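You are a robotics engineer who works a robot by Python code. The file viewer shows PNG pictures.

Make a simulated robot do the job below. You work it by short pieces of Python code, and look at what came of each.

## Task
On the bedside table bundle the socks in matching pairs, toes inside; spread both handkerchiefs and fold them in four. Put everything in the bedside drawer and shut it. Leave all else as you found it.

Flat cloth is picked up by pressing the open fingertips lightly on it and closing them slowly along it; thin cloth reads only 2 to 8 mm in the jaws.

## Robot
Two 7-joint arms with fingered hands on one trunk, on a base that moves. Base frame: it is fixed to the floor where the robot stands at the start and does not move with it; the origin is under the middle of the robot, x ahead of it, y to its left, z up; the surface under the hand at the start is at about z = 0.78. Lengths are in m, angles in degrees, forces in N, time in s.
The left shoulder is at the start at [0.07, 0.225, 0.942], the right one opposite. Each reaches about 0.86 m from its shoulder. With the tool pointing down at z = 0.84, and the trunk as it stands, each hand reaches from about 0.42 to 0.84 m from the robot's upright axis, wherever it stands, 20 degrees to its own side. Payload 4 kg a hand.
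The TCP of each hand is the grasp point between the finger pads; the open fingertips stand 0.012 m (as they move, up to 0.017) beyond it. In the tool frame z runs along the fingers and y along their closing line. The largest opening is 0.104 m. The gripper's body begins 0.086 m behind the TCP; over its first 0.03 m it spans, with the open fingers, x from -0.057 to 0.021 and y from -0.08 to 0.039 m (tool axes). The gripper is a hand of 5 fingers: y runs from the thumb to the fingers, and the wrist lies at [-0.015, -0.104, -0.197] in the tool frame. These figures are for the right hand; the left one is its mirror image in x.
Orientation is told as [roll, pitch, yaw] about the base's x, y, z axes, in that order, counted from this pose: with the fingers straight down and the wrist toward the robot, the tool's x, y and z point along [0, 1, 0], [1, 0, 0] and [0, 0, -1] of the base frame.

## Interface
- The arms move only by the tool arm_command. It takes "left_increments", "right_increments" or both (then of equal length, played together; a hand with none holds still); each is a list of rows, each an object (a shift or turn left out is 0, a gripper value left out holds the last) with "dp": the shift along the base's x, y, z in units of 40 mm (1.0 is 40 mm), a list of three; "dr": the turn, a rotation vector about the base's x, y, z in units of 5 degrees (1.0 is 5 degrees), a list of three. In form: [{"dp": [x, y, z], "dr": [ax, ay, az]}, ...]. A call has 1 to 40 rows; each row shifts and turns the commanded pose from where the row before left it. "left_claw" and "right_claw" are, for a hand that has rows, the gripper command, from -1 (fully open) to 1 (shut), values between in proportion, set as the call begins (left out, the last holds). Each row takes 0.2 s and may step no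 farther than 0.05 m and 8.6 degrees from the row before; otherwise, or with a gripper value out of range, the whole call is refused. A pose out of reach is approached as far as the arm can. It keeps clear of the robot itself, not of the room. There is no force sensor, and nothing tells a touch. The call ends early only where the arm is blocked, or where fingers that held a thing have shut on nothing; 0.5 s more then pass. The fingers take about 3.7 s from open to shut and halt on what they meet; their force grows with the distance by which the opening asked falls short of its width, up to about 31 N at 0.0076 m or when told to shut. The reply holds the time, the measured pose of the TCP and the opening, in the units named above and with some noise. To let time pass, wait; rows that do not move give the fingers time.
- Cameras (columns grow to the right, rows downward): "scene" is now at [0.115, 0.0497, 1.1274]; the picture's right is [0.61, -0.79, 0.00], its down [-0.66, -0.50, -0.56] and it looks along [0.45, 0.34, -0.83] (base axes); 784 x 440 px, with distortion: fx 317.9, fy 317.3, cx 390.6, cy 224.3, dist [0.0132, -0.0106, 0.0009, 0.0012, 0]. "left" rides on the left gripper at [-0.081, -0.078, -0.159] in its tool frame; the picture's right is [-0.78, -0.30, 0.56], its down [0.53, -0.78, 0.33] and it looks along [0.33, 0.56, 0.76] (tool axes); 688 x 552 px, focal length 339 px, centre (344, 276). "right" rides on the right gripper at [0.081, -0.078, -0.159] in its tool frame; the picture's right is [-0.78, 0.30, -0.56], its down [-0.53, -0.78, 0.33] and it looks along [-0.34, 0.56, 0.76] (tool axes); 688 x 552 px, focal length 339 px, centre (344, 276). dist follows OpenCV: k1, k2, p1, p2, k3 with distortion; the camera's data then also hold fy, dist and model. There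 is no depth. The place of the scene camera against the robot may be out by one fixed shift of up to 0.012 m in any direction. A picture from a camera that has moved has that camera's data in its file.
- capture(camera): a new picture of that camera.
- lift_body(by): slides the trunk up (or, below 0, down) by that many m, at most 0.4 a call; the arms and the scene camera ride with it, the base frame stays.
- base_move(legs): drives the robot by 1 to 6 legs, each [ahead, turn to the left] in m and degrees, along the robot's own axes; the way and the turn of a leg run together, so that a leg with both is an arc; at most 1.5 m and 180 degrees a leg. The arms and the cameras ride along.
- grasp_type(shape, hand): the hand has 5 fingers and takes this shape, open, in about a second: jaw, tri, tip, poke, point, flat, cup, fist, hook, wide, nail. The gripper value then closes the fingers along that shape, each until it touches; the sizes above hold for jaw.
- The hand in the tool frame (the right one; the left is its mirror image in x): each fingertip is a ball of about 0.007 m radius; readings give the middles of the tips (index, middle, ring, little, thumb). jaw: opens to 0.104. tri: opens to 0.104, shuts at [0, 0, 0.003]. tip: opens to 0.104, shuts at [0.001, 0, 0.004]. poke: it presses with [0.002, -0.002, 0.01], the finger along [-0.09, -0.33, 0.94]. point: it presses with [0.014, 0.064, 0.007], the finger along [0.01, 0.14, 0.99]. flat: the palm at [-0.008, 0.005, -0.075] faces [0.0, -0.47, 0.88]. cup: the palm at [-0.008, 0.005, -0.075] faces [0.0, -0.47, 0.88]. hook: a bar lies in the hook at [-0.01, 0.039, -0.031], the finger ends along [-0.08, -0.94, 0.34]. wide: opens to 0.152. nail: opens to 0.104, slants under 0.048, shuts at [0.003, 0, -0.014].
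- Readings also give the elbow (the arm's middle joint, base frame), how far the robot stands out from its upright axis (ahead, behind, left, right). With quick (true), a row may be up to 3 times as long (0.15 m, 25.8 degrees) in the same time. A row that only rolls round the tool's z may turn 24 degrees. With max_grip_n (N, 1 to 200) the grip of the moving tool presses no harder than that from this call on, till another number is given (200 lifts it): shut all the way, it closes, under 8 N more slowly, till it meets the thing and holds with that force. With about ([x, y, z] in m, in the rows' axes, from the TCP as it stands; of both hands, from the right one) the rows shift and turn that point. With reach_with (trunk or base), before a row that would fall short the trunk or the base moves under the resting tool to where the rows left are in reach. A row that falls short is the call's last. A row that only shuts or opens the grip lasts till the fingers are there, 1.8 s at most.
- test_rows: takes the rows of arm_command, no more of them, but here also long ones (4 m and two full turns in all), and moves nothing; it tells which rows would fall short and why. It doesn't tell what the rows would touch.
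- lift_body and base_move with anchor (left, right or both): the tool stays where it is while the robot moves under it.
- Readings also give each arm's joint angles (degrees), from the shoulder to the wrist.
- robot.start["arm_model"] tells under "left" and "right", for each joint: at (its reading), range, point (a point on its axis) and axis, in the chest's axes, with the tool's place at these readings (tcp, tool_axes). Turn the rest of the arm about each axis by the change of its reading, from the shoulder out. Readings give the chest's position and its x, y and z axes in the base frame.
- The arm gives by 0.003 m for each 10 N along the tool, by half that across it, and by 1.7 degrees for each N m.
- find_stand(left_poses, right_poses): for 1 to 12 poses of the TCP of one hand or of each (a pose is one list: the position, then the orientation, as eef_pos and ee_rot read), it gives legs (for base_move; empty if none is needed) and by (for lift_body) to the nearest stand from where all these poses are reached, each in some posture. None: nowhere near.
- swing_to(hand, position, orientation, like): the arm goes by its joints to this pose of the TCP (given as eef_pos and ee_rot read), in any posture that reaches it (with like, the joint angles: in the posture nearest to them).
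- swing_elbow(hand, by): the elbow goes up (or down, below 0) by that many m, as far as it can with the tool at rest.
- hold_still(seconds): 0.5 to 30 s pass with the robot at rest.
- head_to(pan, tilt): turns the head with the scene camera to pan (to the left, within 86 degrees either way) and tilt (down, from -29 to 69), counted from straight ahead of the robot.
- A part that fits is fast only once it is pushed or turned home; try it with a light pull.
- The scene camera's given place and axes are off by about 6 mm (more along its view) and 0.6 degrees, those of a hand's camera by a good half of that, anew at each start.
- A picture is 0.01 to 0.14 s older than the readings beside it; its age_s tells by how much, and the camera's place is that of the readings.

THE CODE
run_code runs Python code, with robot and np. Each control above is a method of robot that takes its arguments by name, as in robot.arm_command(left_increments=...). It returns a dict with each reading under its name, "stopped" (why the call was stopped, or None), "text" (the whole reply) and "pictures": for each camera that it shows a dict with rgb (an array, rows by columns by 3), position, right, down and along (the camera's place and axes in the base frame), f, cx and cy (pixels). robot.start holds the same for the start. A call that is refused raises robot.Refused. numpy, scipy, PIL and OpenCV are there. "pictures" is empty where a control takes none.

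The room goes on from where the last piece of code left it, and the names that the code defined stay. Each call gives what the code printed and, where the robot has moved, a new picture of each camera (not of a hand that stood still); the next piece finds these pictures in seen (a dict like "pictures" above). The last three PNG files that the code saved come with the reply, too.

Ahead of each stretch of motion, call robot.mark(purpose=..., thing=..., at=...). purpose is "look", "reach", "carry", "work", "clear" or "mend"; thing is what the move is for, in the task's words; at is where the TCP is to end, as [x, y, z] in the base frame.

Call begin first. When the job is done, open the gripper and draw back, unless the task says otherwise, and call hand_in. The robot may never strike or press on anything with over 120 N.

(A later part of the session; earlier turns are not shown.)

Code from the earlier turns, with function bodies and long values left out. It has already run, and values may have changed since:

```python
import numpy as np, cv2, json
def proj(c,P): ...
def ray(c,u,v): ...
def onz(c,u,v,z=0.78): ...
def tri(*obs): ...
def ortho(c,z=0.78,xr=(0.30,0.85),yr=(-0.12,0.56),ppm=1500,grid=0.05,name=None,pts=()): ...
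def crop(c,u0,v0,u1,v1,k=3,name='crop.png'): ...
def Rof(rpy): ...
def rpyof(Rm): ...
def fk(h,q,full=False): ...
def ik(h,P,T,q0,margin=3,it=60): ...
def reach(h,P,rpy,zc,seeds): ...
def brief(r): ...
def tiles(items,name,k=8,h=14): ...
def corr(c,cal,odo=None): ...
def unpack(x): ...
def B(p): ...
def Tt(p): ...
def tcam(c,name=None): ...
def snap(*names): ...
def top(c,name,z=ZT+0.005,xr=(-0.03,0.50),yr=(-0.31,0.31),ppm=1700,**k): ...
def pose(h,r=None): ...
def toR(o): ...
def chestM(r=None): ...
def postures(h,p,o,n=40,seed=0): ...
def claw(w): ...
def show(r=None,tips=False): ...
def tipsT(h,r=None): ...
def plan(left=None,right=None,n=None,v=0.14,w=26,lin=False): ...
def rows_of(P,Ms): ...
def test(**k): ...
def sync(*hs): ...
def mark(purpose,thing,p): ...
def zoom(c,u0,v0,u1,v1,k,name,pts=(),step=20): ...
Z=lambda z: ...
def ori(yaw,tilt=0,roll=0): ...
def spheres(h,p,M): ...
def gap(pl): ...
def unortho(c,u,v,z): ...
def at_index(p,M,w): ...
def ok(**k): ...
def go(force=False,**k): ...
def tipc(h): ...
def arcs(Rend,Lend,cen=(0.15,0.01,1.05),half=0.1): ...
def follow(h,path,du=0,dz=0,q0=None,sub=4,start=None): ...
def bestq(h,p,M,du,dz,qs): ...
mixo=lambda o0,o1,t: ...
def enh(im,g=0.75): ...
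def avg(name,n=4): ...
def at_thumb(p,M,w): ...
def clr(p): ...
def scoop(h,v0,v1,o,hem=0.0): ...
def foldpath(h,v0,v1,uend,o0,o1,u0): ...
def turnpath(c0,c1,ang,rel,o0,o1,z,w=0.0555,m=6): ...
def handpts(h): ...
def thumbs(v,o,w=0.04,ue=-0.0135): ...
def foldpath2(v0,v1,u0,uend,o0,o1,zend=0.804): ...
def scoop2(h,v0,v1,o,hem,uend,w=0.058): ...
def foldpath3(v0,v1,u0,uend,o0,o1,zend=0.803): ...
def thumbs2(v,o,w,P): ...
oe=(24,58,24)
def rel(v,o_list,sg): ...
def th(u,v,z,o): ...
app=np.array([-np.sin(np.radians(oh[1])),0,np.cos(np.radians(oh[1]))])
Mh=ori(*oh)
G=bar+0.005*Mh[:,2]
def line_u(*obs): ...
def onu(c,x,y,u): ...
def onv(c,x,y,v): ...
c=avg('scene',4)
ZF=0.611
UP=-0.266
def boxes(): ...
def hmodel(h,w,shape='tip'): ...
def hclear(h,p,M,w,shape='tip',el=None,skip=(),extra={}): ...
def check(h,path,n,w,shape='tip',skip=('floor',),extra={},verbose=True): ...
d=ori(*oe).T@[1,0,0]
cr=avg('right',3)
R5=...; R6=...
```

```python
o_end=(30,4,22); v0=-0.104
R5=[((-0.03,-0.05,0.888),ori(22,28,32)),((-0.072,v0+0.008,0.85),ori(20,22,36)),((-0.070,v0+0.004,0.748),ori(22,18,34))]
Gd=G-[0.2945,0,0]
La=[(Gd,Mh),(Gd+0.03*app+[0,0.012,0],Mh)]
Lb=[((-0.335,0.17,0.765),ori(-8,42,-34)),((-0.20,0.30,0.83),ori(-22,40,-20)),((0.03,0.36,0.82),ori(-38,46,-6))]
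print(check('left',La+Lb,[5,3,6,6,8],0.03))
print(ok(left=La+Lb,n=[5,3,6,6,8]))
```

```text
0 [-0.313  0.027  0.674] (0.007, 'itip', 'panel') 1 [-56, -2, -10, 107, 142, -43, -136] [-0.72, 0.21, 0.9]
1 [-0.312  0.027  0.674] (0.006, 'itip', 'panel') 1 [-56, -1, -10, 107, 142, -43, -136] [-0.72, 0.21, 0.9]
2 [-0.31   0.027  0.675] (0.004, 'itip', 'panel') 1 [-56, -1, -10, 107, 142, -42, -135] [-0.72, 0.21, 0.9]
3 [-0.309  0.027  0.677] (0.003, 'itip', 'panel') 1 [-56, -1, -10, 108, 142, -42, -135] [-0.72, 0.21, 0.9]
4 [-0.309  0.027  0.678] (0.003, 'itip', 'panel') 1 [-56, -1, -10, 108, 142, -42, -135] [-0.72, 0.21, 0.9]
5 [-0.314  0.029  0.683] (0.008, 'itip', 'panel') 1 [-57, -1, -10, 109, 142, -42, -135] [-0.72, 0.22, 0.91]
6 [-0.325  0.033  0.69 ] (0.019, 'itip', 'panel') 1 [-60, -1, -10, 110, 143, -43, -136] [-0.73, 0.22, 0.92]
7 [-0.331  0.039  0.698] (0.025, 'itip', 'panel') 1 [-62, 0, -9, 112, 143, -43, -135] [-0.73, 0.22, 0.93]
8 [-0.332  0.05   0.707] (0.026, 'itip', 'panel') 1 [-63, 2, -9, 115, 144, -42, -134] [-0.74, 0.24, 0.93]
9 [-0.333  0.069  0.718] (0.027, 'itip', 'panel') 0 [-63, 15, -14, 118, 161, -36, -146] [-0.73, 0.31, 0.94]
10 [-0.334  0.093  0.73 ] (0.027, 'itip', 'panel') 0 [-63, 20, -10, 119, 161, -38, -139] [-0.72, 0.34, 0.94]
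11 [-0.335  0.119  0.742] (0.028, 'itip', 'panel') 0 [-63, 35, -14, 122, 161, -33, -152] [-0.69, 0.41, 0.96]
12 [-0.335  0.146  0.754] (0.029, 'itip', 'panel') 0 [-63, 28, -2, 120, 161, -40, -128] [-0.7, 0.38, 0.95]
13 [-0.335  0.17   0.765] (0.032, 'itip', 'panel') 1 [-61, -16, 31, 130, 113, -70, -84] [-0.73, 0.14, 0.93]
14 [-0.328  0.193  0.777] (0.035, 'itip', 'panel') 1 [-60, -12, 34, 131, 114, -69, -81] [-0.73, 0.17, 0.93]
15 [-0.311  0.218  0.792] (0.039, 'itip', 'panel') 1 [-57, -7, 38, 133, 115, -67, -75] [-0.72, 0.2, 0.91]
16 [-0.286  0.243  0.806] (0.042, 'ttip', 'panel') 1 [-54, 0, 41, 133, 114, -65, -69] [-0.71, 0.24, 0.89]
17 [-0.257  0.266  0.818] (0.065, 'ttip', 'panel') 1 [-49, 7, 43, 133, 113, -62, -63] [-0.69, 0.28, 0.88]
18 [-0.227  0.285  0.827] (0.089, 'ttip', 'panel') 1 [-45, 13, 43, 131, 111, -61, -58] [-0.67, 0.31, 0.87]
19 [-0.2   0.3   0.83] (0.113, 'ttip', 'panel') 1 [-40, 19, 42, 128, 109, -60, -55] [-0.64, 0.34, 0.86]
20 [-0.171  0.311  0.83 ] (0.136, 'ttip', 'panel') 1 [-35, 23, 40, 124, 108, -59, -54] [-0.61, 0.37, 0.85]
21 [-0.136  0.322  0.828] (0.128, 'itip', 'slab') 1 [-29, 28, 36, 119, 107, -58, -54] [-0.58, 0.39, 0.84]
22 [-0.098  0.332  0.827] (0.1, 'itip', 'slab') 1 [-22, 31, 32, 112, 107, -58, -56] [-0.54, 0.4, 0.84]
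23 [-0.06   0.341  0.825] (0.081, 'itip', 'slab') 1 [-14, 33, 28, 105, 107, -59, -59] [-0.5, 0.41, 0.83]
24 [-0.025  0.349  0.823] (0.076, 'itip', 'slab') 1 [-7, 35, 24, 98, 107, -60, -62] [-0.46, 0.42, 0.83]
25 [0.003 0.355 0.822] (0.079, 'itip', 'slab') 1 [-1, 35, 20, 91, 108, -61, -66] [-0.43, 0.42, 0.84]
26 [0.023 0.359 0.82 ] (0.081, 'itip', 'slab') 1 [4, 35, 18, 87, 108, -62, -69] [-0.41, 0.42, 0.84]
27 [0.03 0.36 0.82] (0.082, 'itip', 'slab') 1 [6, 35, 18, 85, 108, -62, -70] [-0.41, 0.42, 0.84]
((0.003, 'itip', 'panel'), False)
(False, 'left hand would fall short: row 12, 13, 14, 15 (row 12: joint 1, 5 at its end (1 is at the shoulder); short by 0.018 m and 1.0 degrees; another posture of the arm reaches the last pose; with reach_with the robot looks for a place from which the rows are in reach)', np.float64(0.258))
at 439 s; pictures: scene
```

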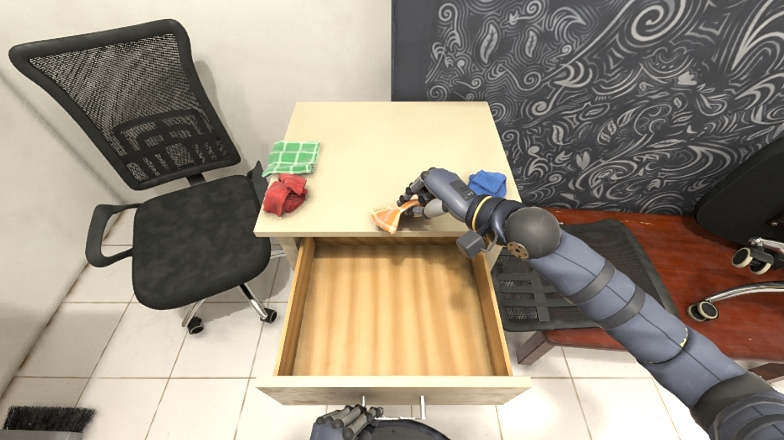

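```python
La=[(Gd,Mh),(Gd+0.026*app+[0,0.012,0],ori(-2,48,-40))]
for o1,p1 in (((-15,40,-42),(-0.335,0.14,0.745)),((-22,40,-36),(-0.335,0.14,0.745)),((-20,30,-40),(-0.34,0.14,0.75)),((-15,45,-45),(-0.335,0.15,0.74)),((-25,45,-35),(-0.335,0.15,0.76))):
    Lb=[(p1,ori(*o1)),((-0.22,0.29,0.82),ori(-28,36,-22)),((0.03,0.36,0.82),ori(-38,44,-6))]
    print(o1,check('left',La+Lb,[5,3,6,6,8],0.03,verbose=False),ok(left=La+Lb,n=[5,3,6,6,8])[:2])
    print('   ',follow('left',La+Lb)[2:])
```

```text
(-15, 40, -42) ((0.003, 'itip', 'panel'), False) (True, 'every row is in reach')
    [(False, [-63, 39, -3, 123, 161, -37, -120], [-0.67, 0.43, 0.97]), (True, [-60, 42, 37, 126, 133, -43, -71], [-0.65, 0.45, 0.97]), (True, [2, 55, -3, 86, 135, -44, -80], [-0.42, 0.49, 0.91])]
(-22, 40, -36) ((0.003, 'itip', 'panel'), True) (True, 'every row is in reach')
    [(False, [-63, 43, -4, 125, 161, -34, -123], [-0.66, 0.45, 0.97]), (True, [-59, 41, 37, 126, 131, -44, -70], [-0.65, 0.45, 0.96]), (True, [2, 54, -2, 86, 134, -45, -79], [-0.42, 0.49, 0.91])]
(-20, 30, -40) ((0.003, 'itip', 'panel'), False) (True, 'every row is in reach')
    [(False, [-63, 51, -5, 129, 161, -24, -112], [-0.63, 0.48, 0.99]), (True, [-53, 34, 38, 126, 123, -50, -63], [-0.65, 0.42, 0.93]), (True, [3, 48, 5, 86, 123, -50, -74], [-0.42, 0.47, 0.88])]
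(-15, 45, -45) ((0.003, 'itip', 'panel'), True) (True, 'every row is in reach')
    [(True, [-62, 30, 3, 118, 151, -49, -111], [-0.69, 0.39, 0.95]), (True, [-63, 45, 37, 126, 138, -40, -76], [-0.64, 0.47, 0.98]), (True, [3, 58, -7, 86, 141, -42, -84], [-0.42, 0.5, 0.93])]
(-25, 45, -35) ((0.003, 'itip', 'panel'), True) (True, 'every row is in reach')
    [(False, [-63, 43, -1, 123, 161, -41, -124], [-0.66, 0.45, 0.97]), (True, [-61, 43, 37, 126, 135, -42, -73], [-0.65, 0.46, 0.97]), (True, [3, 56, -4, 86, 137, -44, -81], [-0.42, 0.5, 0.92])]
at 439 s; pictures: scene
```

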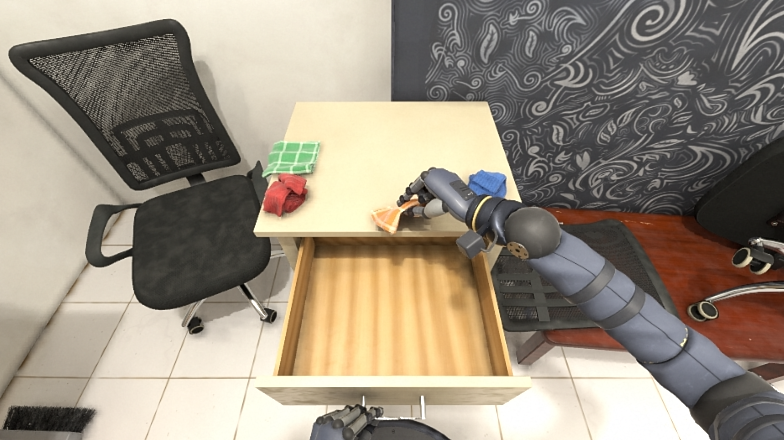

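```python
Lb=[((-0.338,0.15,0.742),ori(-16,45,-45)),((-0.22,0.29,0.825),ori(-28,36,-22)),((0.03,0.36,0.82),ori(-38,44,-6))]
P,Ms=plan(left=La+Lb,n=[5,3,6,6,8])['left']; cl_=[hclear('left',p,M,0.03) for p,M in zip(P,Ms)]
print([x[0] for x in cl_]); assert min(x[0] for x in cl_[8:])>0.008
mark('clear','drawer handle',La[-1][0])
go(left=La,n=[6,3],lw=0.028,grip=200,tips=True)
print(ok(left=Lb,right=R5,n=[6,6,8]))
```

```text
[0.008, 0.007, 0.006, 0.004, 0.003, 0.003, 0.007, 0.016, 0.022, 0.025, 0.024, 0.021, 0.018, 0.016, 0.015, 0.027, 0.025, 0.031, 0.049, 0.075, 0.097, 0.119, 0.14, 0.107, 0.082, 0.073, 0.077, 0.08, 0.081]
t=440.9 stopped=None chest z=1.1002
 left: p=[-0.3279, 0.0382, 0.6956] rpy=[-40.1, -47.8, -1.7] err_mm=[0.2, -0.8, -0.2] 0.3deg w=0.0287 q=[-59, 4, -10, 112, 143, -42, -132] el=[-0.73, 0.24, 0.91]
    tips [[0.0002, 0.0224, 0.0038], [0.0079, -0.0042, -0.0468], [0.0257, -0.0071, -0.0543], [0.0362, -0.0077, -0.0621], [-0.0001, -0.0222, 0.0031]] low z [0.7032, 0.7061, 0.7001, 0.6991, 0.6706]
 right: p=[-0.0018, -0.0204, 0.8581] rpy=[26.9, -34.1, 23.9] err_mm=[0.2, -0.4, 0.1] 0.2deg w=0.0 q=[25, 36, -41, 117, -143, 33, -149] el=[-0.33, -0.41, 0.86]
    tips [[0.0031, 0.0043, 0.0039], [-0.0082, -0.0027, -0.0581], [-0.0251, -0.004, -0.0663], [-0.0371, -0.005, -0.0714], [-0.0002, -0.0093, 0.0027]] low z [0.8518, 0.8894, 0.8884, 0.8871, 0.8438]
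(True, 'every row is in reach', np.float64(0.26))
at 441 s; pictures: scene, left
```

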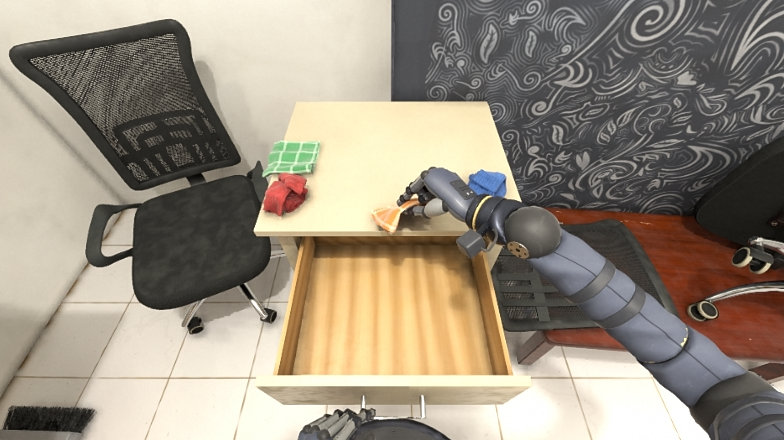

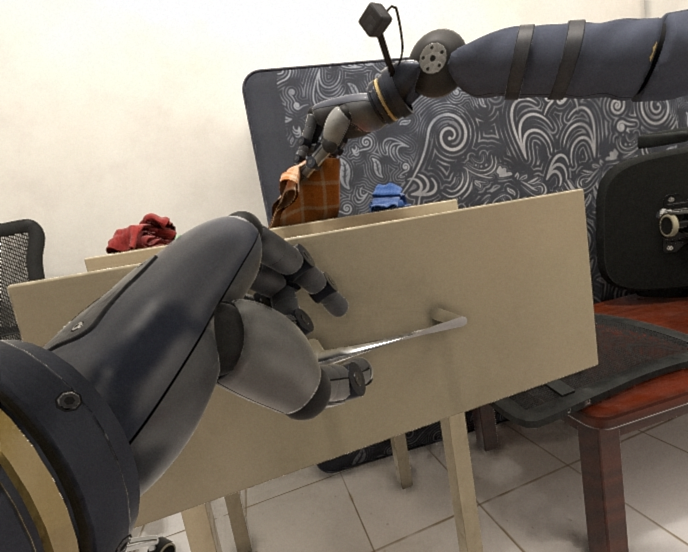

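```python
mark('carry','orange handkerchief',(-0.152,v0,0.633))
go(left=Lb,right=R5,n=[6,6,8],lw=0.055,grip=9,tips=True)
c=avg('scene',4); zoom(c,370,200,540,380,6,'z.png')
```

```text
t=445.4 stopped=None chest z=1.1004
 left: p=[0.0306, 0.3595, 0.8198] rpy=[-6.2, -43.9, -38.2] err_mm=[0.6, -0.5, -0.2] 0.4deg w=0.0536 q=[4, 43, 10, 85, 116, -55, -70] el=[-0.41, 0.45, 0.86]
    tips [[0.0001, 0.0341, 0.0048], [0.0079, -0.0042, -0.0468], [0.0257, -0.0071, -0.0543], [0.0364, -0.0094, -0.0623], [0.0013, -0.0353, 0.0033]] low z [0.833, 0.8428, 0.8448, 0.8481, 0.7859]
 right: p=[-0.0697, -0.0997, 0.7477] rpy=[34.3, -17.8, 22.1] err_mm=[0.3, 0.3, -0.3] 0.4deg w=0.0 q=[17, 53, -47, 114, -118, 22, -160] el=[-0.38, -0.48, 0.9]
    tips [[0.0031, 0.0043, 0.0039], [-0.0082, -0.0027, -0.0581], [-0.0251, -0.004, -0.0663], [-0.0371, -0.005, -0.0714], [-0.0002, -0.0093, 0.0027]] low z [0.7406, 0.7812, 0.7782, 0.7754, 0.7356]
at 446 s; pictures: scene, right, left, z.png
```

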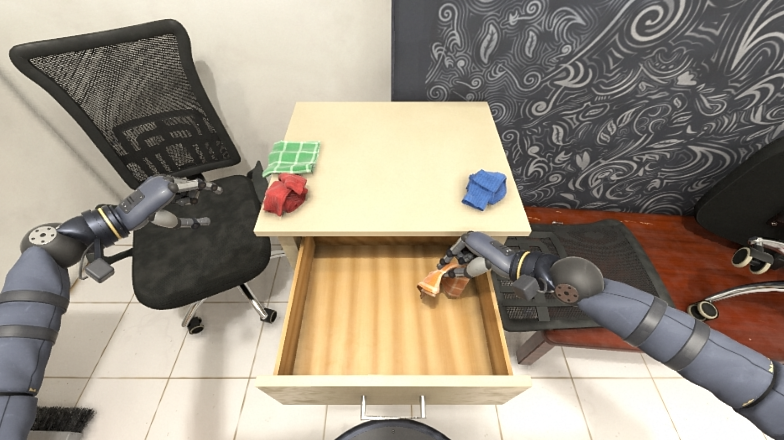

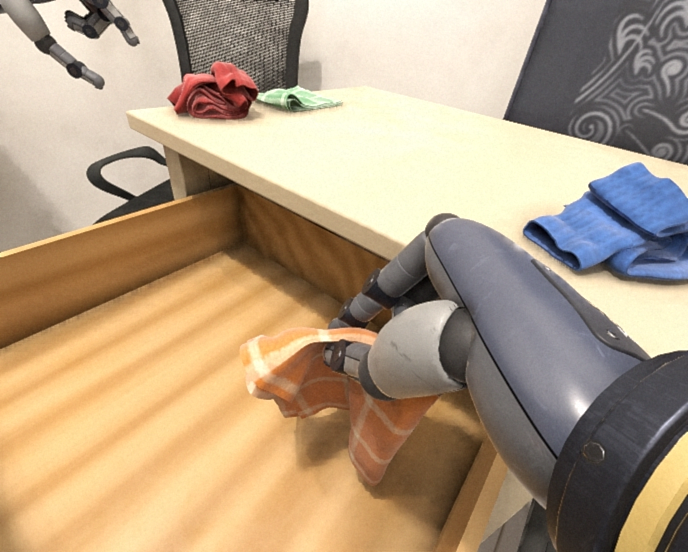

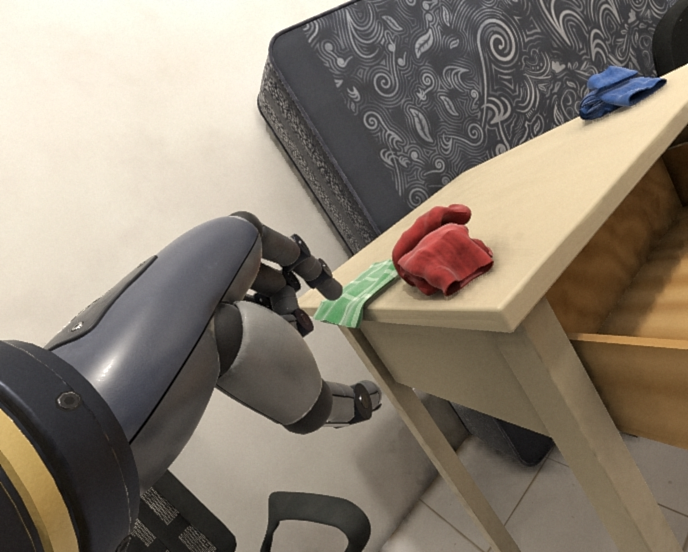

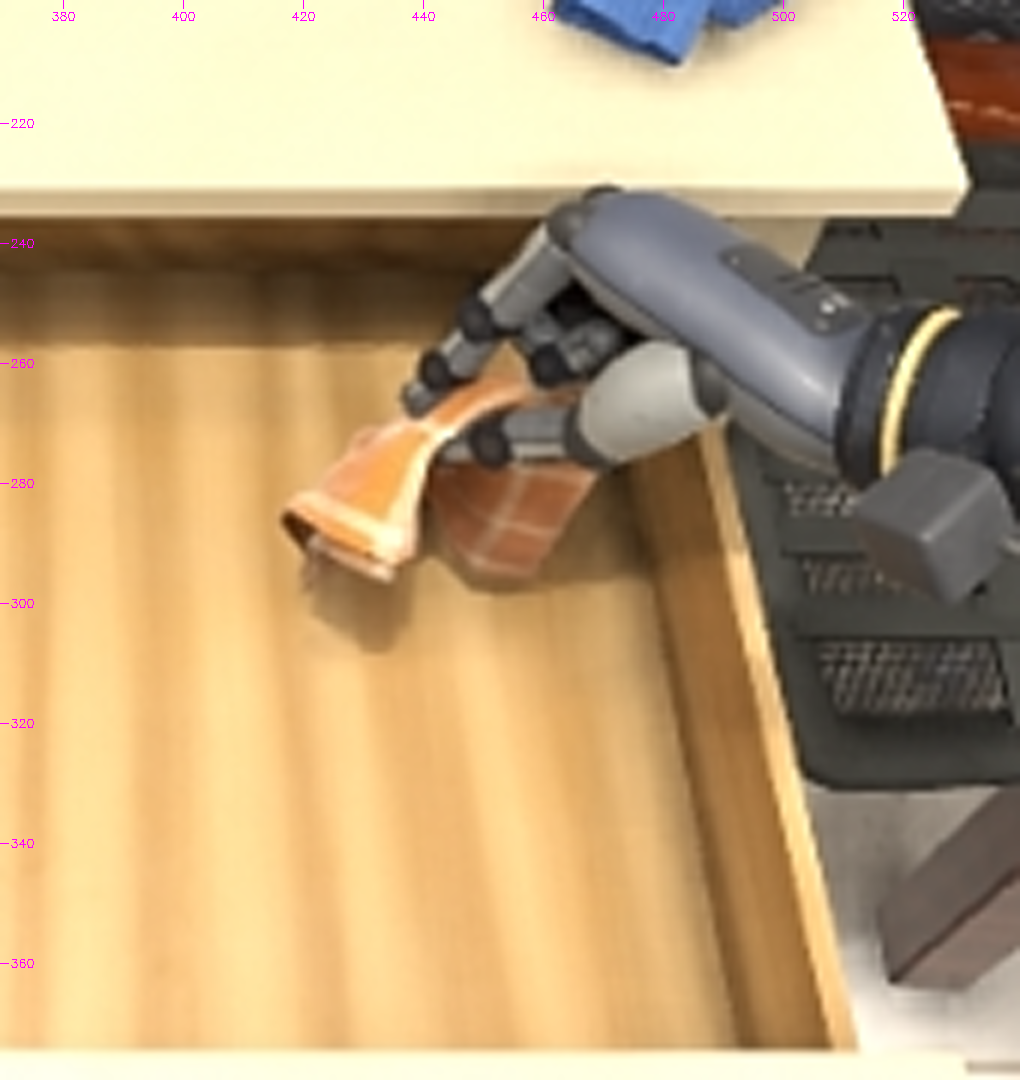

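```python
cr=avg('right',4); zoom(cr,220,300,460,500,5,'z2.png',step=10); c=avg('scene',6); zoom(c,405,250,480,310,14,'z.png',step=5)
print(tri((c,457,295),(cr,373,484))); print(tri((c,435,296),(cr,248,392))); print(tri((c,420,298),(cr,288,416))); print(tri((c,417,286),(cr,241,349)))
print(onz(c,390,244.5,ZF))
```

```text
(array([-0.07508655, -0.14456189,  0.63763183]), [0.0, 0.0])
(array([-0.12287328, -0.08035061,  0.73524618]), [0.0004, 0.0004])
(array([-0.07774828, -0.06263575,  0.63099105]), [0.0013, 0.0013])
(array([-0.1007566 , -0.04841956,  0.72658295]), [0.0023, 0.0023])
[0.07842178 0.00377406 0.611     ]
at 446 s; pictures: z2.png, z.png
```

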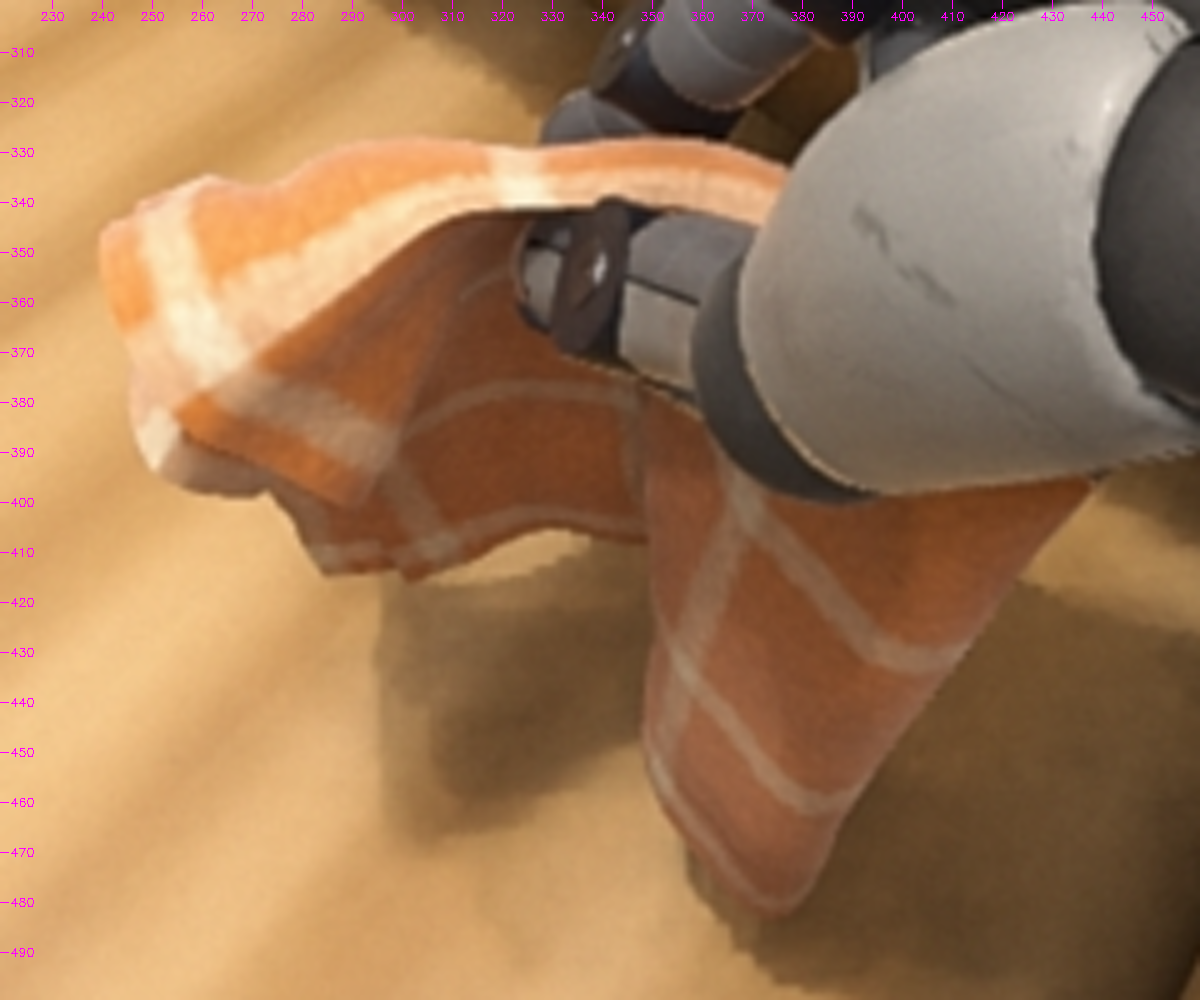

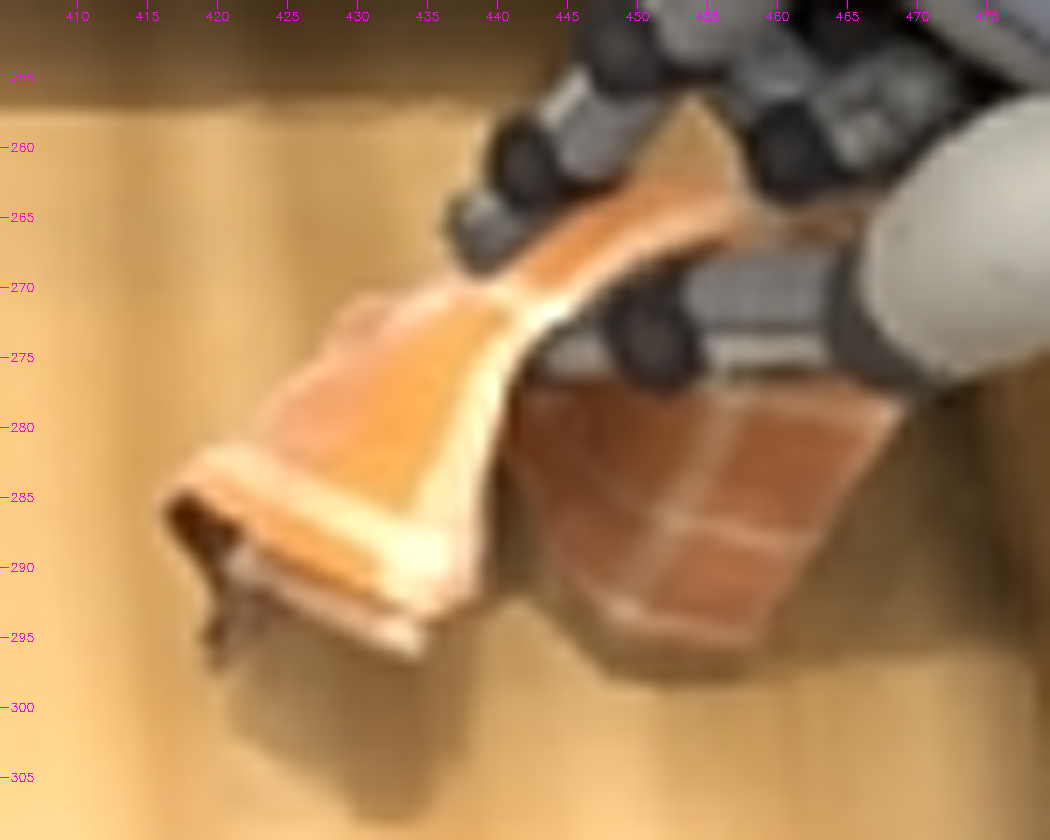

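```python
R6=[((-0.074,-0.101,0.730),ori(23,18,33)),((-0.108,-0.102,0.703),ori(25,15,30)),((-0.138,-0.103,0.668),ori(28,10,26)),((-0.155,v0,0.636),ori(30,5,22))]
print(check('right',R6,[3,4,4,4],0.0,verbose=False))
go(right=R6,n=[3,4,4,4],tips=True)
cr=avg('right',4); zoom(cr,180,220,480,480,4,'z2.png',step=20); c=avg('scene',6); zoom(c,390,260,500,360,10,'z.png',step=10)
```

```text
((0.009, 'palm', 'wr'), True)
t=449.3 stopped=None chest z=1.1005
 left: p=[0.0303, 0.3595, 0.8199] rpy=[-6.2, -43.9, -38.1] err_mm=[0.3, -0.5, -0.1] 0.3deg w=0.0536 q=[4, 43, 10, 85, 116, -55, -70] el=[-0.41, 0.45, 0.86]
    tips [[0.0001, 0.0341, 0.0048], [0.0079, -0.0042, -0.0468], [0.0257, -0.0071, -0.0543], [0.0364, -0.0094, -0.0623], [0.0013, -0.0353, 0.0033]] low z [0.8331, 0.8429, 0.8449, 0.8482, 0.786]
 right: p=[-0.1554, -0.1045, 0.6356] rpy=[22.1, -4.8, 30.0] err_mm=[-0.4, -0.5, -0.4] 0.2deg w=0.0 q=[12, 51, -55, 114, -140, 31, -151] el=[-0.4, -0.47, 0.89]
    tips [[0.0031, 0.0043, 0.0039], [-0.0082, -0.0027, -0.0581], [-0.0251, -0.004, -0.0663], [-0.0371, -0.005, -0.0714], [0.0003, -0.0079, 0.0033]] low z [0.6265, 0.6789, 0.6801, 0.6802, 0.625]
at 449 s; pictures: scene, right, z2.png, z.png
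```

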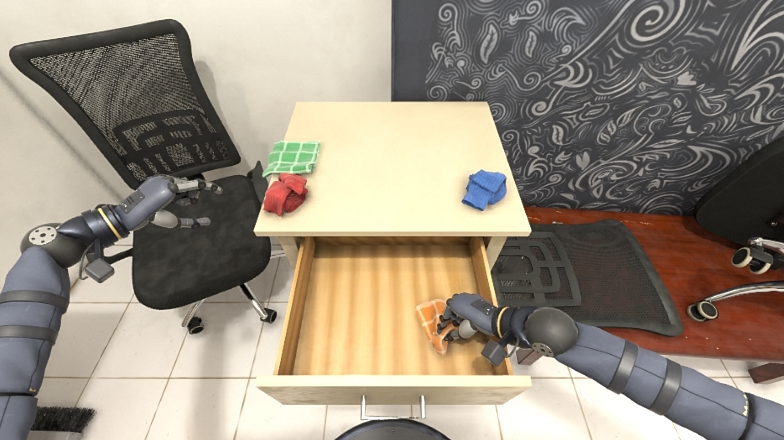

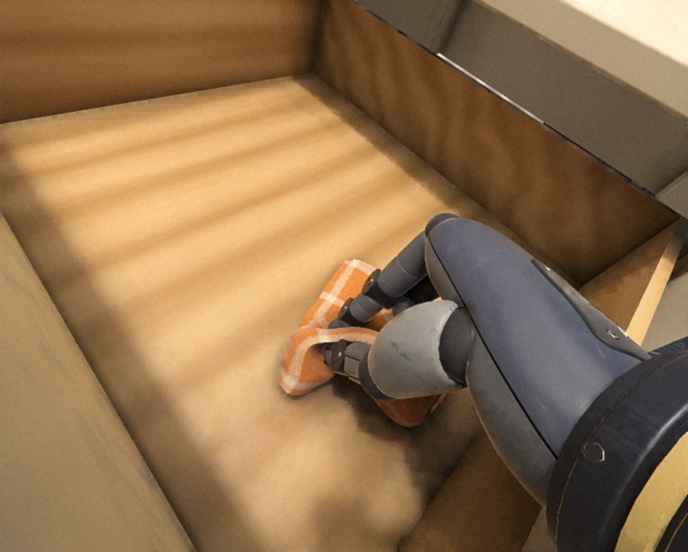

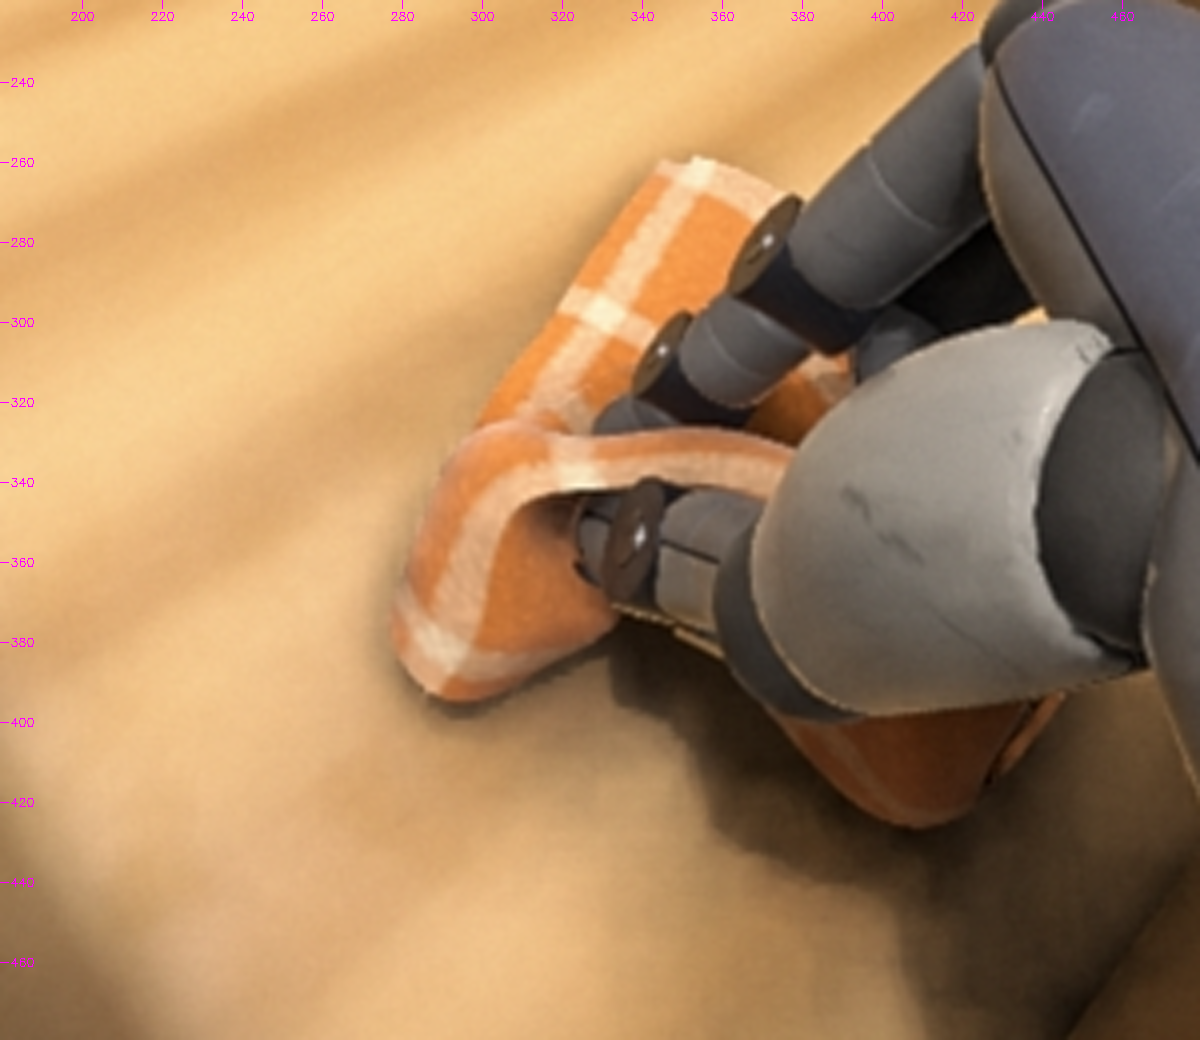

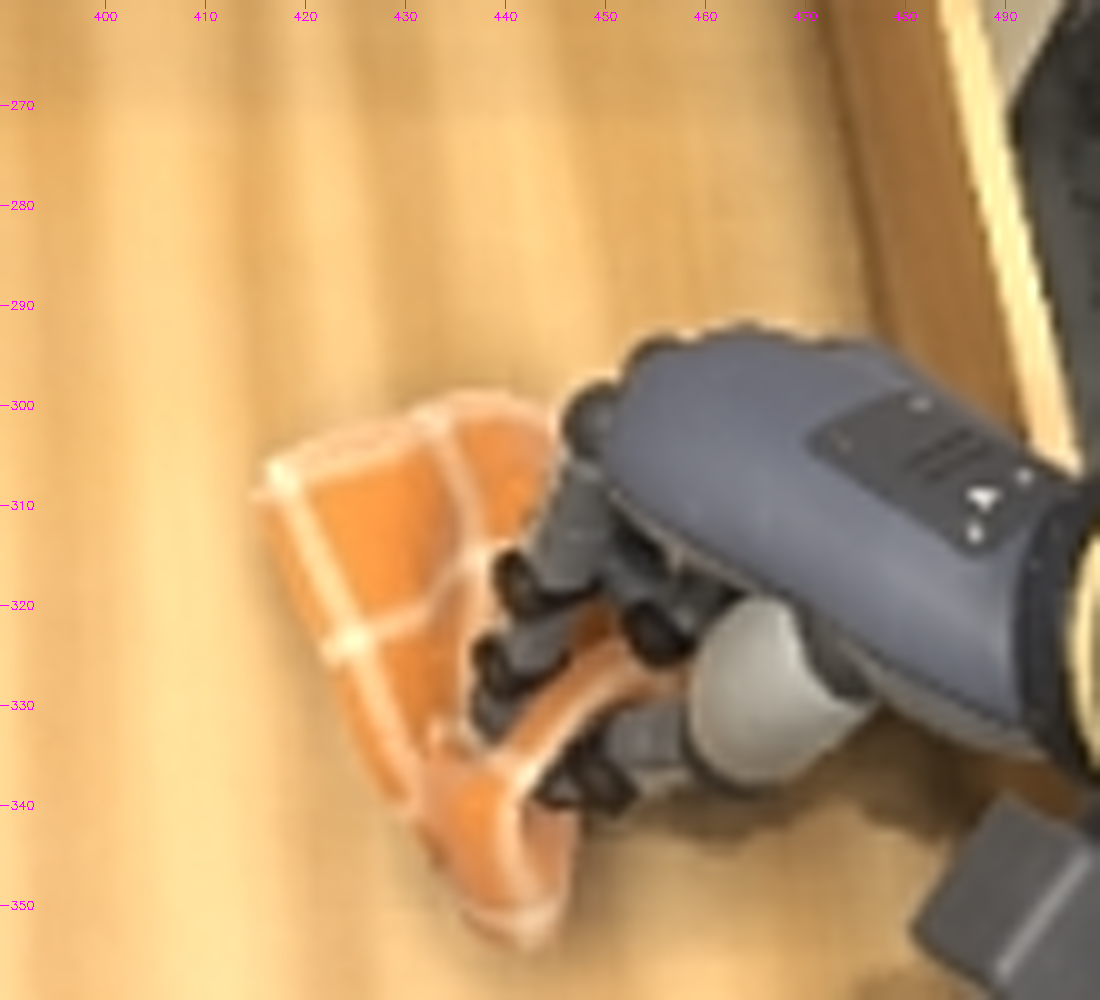

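```python
for e,o in (((-0.19,-0.075,0.634),(26,-2,38)),((-0.195,-0.075,0.634),(26,-6,38)),((-0.195,-0.075,0.634),(22,-10,38)),((-0.19,-0.075,0.634),(32,0,38)),((-0.20,-0.075,0.634),(30,-8,38))):
    R7=[(e,ori(*o))]
    print(e,o,check('right',R7,[6],0.0,verbose=False),ok(right=R7,n=[6])[:2],follow('right',R7),hclear('right',np.array(e),ori(*o),0.04,skip=('floor',)))
```

```text
(-0.19, -0.075, 0.634) (26, -2, 38) ((-0.001, 'p2', 'wr'), True) (True, 'every row is in reach') [(True, [13, 51, -59, 111, -123, 26, -152], [-0.4, -0.47, 0.89])] (-0.001, 'p2', 'wr')
(-0.195, -0.075, 0.634) (26, -6, 38) ((0.003, 'p2', 'wr'), True) (True, 'every row is in reach') [(True, [13, 50, -59, 112, -123, 32, -149], [-0.4, -0.47, 0.88])] (0.003, 'p2', 'wr')
(-0.195, -0.075, 0.634) (22, -10, 38) ((0.007, 'p2', 'wr'), True) (True, 'every row is in reach') [(True, [11, 48, -55, 113, -128, 37, -142], [-0.4, -0.46, 0.87])] (0.007, 'p2', 'wr')
(-0.19, -0.075, 0.634) (32, 0, 38) ((-0.003, 'p2', 'wr'), True) (True, 'every row is in reach') [(True, [19, 52, -66, 109, -110, 24, -165], [-0.38, -0.47, 0.9])] (-0.003, 'p2', 'wr')
(-0.2, -0.075, 0.634) (30, -8, 38) ((0.006, 'p2', 'wr'), True) (True, 'every row is in reach') [(True, [17, 50, -61, 111, -117, 34, -154], [-0.38, -0.47, 0.89])] (0.006, 'p2', 'wr')
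at 449 s; pictures: scene
```

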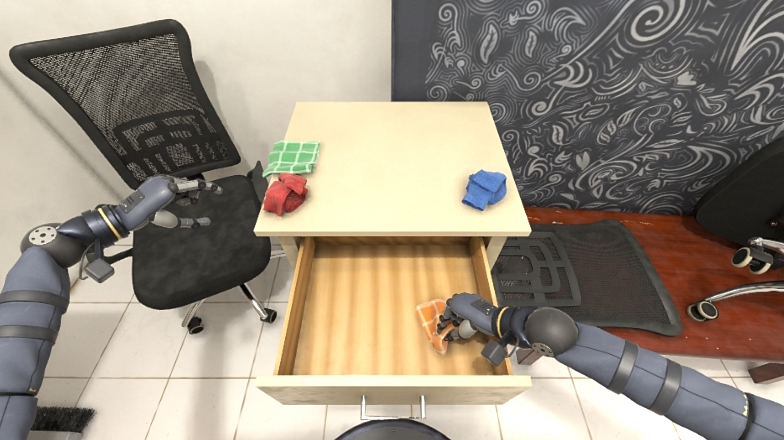

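```python
for e,o in (((-0.195,-0.095,0.640),(22,-6,30)),((-0.195,-0.092,0.640),(24,-4,31)),((-0.20,-0.092,0.640),(24,-8,32)),((-0.19,-0.092,0.640),(22,-2,32))):
    R7=[(e,ori(*o))]
    print(e,o,check('right',R7,[6],0.0,verbose=False),ok(right=R7,n=[6])[:2],follow('right',R7),hclear('right',np.array(e),ori(*o),0.04,skip=('floor','wr')))
```

```text
(-0.195, -0.095, 0.64) (22, -6, 30) ((0.006, 'lside', 'wr'), True) (True, 'every row is in reach') [(True, [7, 50, -52, 118, -140, 39, -139], [-0.42, -0.47, 0.88])] (0.013, 'p3', 'panel')
(-0.195, -0.092, 0.64) (24, -4, 31) ((0.007, 'lside', 'wr'), True) (True, 'every row is in reach') [(True, [8, 51, -53, 117, -137, 36, -142], [-0.42, -0.47, 0.88])] (0.012, 'p3', 'panel')
(-0.2, -0.092, 0.64) (24, -8, 32) ((0.006, 'lside', 'wr'), True) (True, 'every row is in reach') [(True, [10, 51, -54, 117, -134, 39, -141], [-0.41, -0.47, 0.88])] (0.017, 'p3', 'panel')
(-0.19, -0.092, 0.64) (22, -2, 32) ((0.003, 'lside', 'wr'), True) (True, 'every row is in reach') [(True, [6, 51, -52, 117, -139, 33, -141], [-0.43, -0.47, 0.88])] (0.008, 'p3', 'panel')
at 449 s; pictures: scene
```

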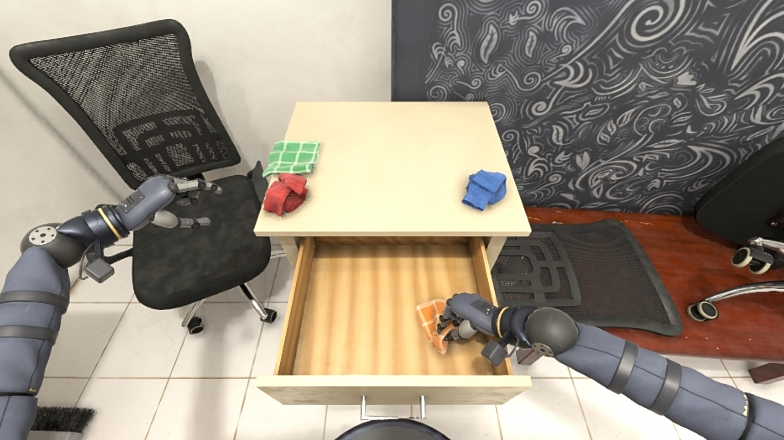

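```python
go(right=[((-0.193,-0.091,0.641),ori(24,-4,30))],n=[6],tips=True)
cr=avg('right',4); cr['rgb']=enh(cr['rgb']); zoom(cr,180,220,480,480,4,'z2.png',step=20); c=avg('scene',6); zoom(c,390,280,500,380,10,'z.png',step=10)
```

```text
t=450.8 stopped=None chest z=1.1005
 left: p=[0.0302, 0.3595, 0.82] rpy=[-6.2, -44.0, -38.1] err_mm=[0.2, -0.5, 0.0] 0.3deg w=0.0536 q=[4, 43, 10, 85, 116, -55, -70] el=[-0.41, 0.45, 0.86]
    tips [[0.0001, 0.0341, 0.0048], [0.0079, -0.0042, -0.0468], [0.0257, -0.0071, -0.0543], [0.0364, -0.0094, -0.0623], [0.0013, -0.0353, 0.0033]] low z [0.8332, 0.8429, 0.8449, 0.8482, 0.786]
 right: p=[-0.1933, -0.0912, 0.6408] rpy=[30.1, 3.9, 24.1] err_mm=[-0.3, -0.2, -0.2] 0.2deg w=0.0 q=[8, 50, -53, 117, -139, 37, -142] el=[-0.42, -0.47, 0.88]
    tips [[0.0031, 0.0043, 0.0039], [-0.0082, -0.0027, -0.0581], [-0.0251, -0.004, -0.0663], [-0.0371, -0.005, -0.0714], [0.0002, -0.0091, 0.0026]] low z [0.6317, 0.68, 0.6787, 0.6772, 0.6323]
at 451 s; pictures: scene, right, z2.png, z.png
```

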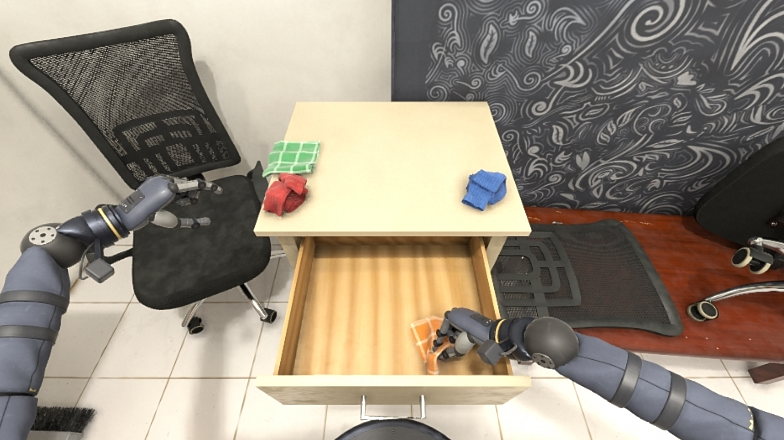

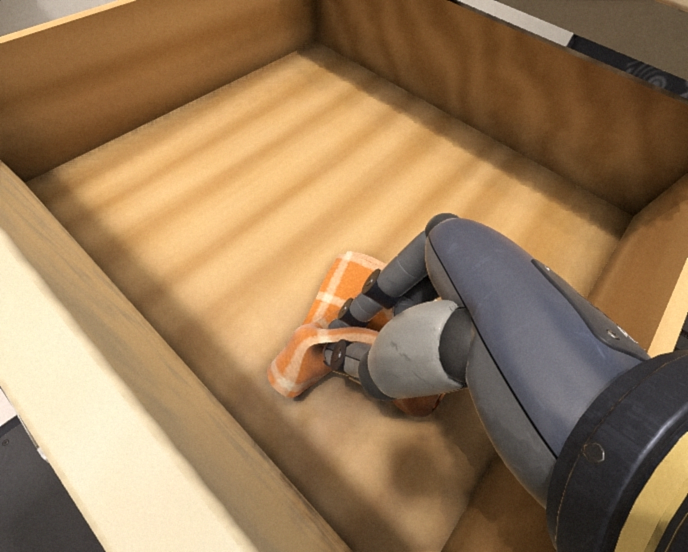

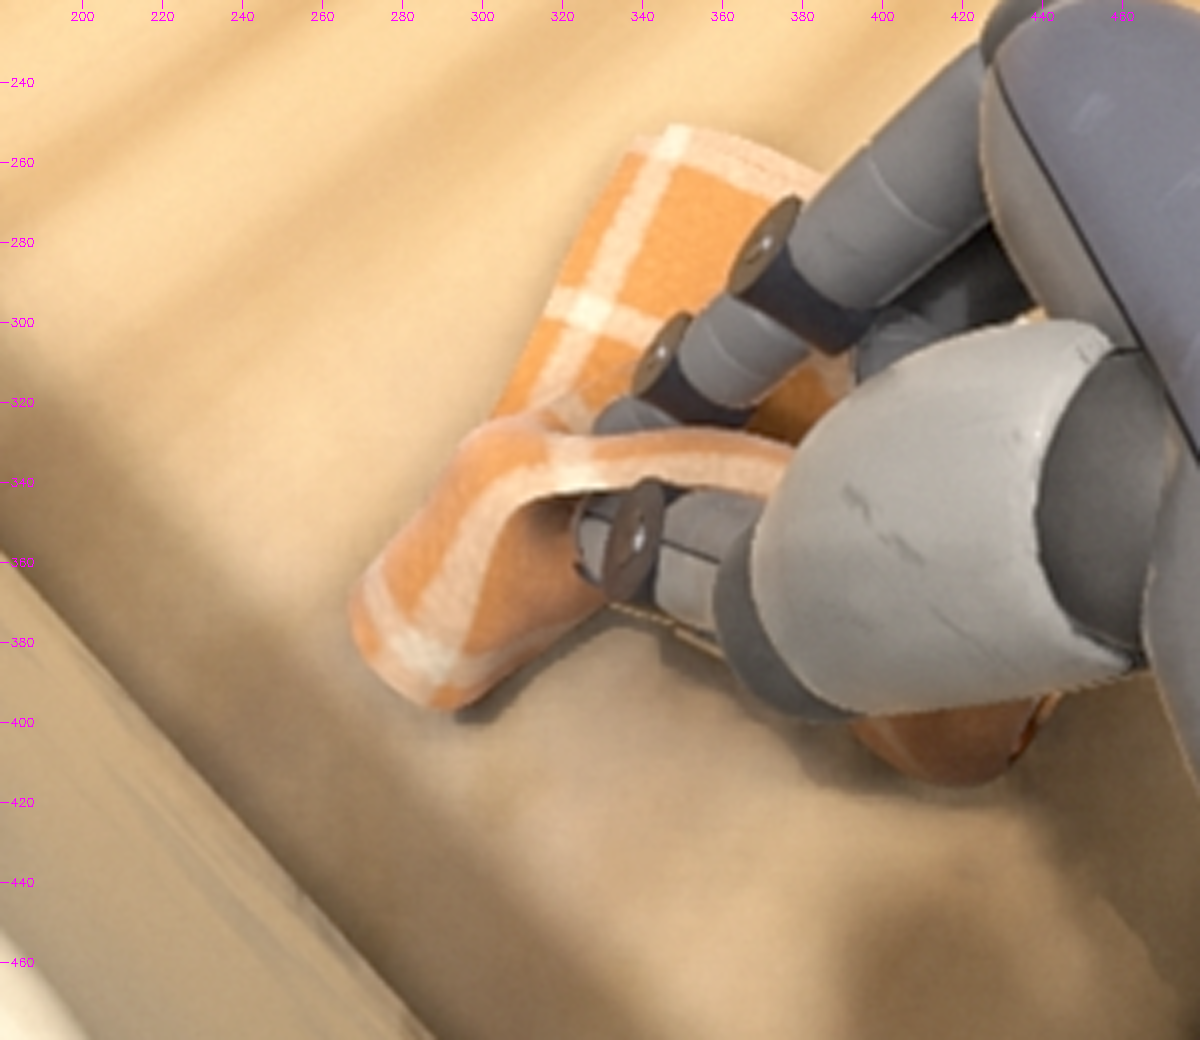

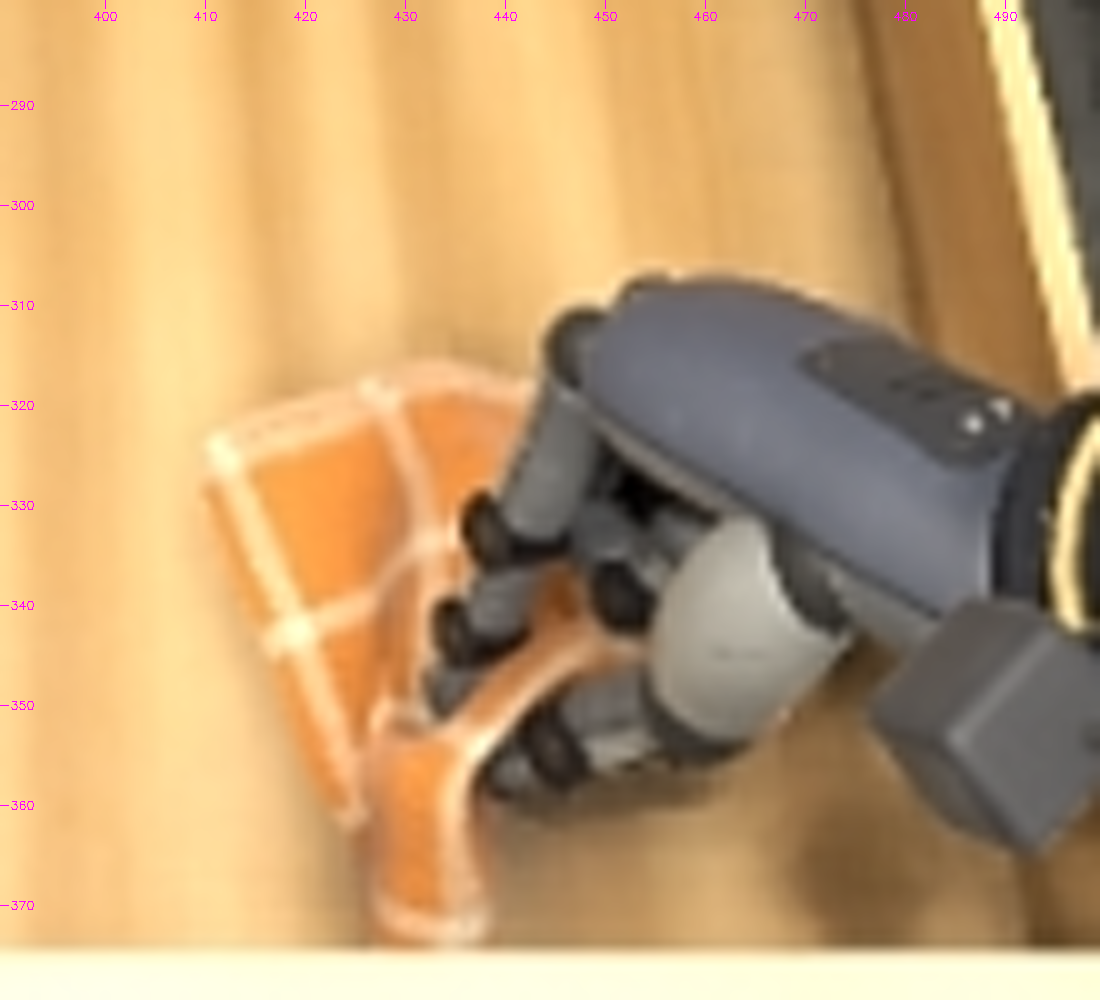

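```python
R8=[((-0.206,-0.09,0.639),ori(24,-13,28)),((-0.217,-0.092,0.642),ori(24,-20,27)),((-0.195,-0.085,0.71),ori(24,-8,24))]
W=np.r_[np.linspace(0.005,0.04,7),[0.04]*9]
print(check('right',R8,[7,4,5],W,skip=()), ok(right=R8,n=[7,4,5]))
print(check('right',R8,[7,4,5],W,verbose=False))
```

```text
0 [-0.194 -0.091  0.641] (0.01, 'lside', 'wr') 1 [8, 50, -53, 118, -139, 38, -141] [-0.42, -0.47, 0.88]
1 [-0.195 -0.091  0.64 ] (0.011, 'lside', 'wr') 1 [9, 50, -53, 118, -139, 39, -141] [-0.41, -0.47, 0.88]
2 [-0.197 -0.09   0.64 ] (0.012, 'lside', 'wr') 1 [9, 50, -53, 118, -139, 41, -140] [-0.41, -0.47, 0.88]
3 [-0.199 -0.09   0.64 ] (0.014, 'lside', 'wr') 1 [10, 49, -54, 118, -138, 43, -140] [-0.41, -0.47, 0.88]
4 [-0.201 -0.09   0.639] (0.014, 'itip', 'floor') 1 [10, 49, -54, 118, -138, 45, -139] [-0.41, -0.46, 0.88]
5 [-0.204 -0.09   0.639] (0.013, 'itip', 'floor') 1 [11, 48, -54, 118, -138, 48, -139] [-0.4, -0.46, 0.88]
6 [-0.206 -0.09   0.639] (0.011, 'itip', 'floor') 1 [12, 48, -55, 118, -137, 50, -138] [-0.4, -0.46, 0.87]
7 [-0.209 -0.09   0.639] (0.011, 'itip', 'floor') 1 [12, 48, -55, 118, -136, 52, -138] [-0.4, -0.46, 0.87]
8 [-0.213 -0.091  0.64 ] (0.01, 'itip', 'floor') 1 [13, 47, -55, 118, -135, 55, -137] [-0.39, -0.46, 0.87]
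9 [-0.216 -0.092  0.641] (0.011, 'itip', 'floor') 1 [14, 47, -55, 119, -135, 57, -136] [-0.39, -0.46, 0.87]
10 [-0.217 -0.092  0.642] (0.011, 'itip', 'floor') 1 [15, 47, -56, 119, -134, 58, -136] [-0.39, -0.46, 0.87]
11 [-0.215 -0.091  0.65 ] (0.018, 'tip_', 'panel') 1 [15, 47, -55, 120, -135, 58, -135] [-0.39, -0.46, 0.87]
12 [-0.209 -0.09   0.667] (0.022, 'tip_', 'panel') 1 [15, 48, -54, 123, -137, 58, -134] [-0.39, -0.46, 0.88]
13 [-0.203 -0.087  0.687] (0.027, 'tip_', 'panel') 1 [15, 49, -53, 126, -139, 58, -133] [-0.39, -0.47, 0.88]
14 [-0.197 -0.086  0.703] (0.03, 'tmcp', 'panel') 1 [15, 50, -52, 129, -141, 58, -132] [-0.39, -0.47, 0.89]
15 [-0.195 -0.085  0.71 ] (0.031, 'tmcp', 'panel') 1 [15, 50, -52, 130, -141, 58, -132] [-0.39, -0.47, 0.89]
((0.01, 'itip', 'floor'), True) (True, 'every row is in reach', np.float64(0.442))
((0.01, 'lside', 'wr'), True)
at 451 s; pictures: scene
```

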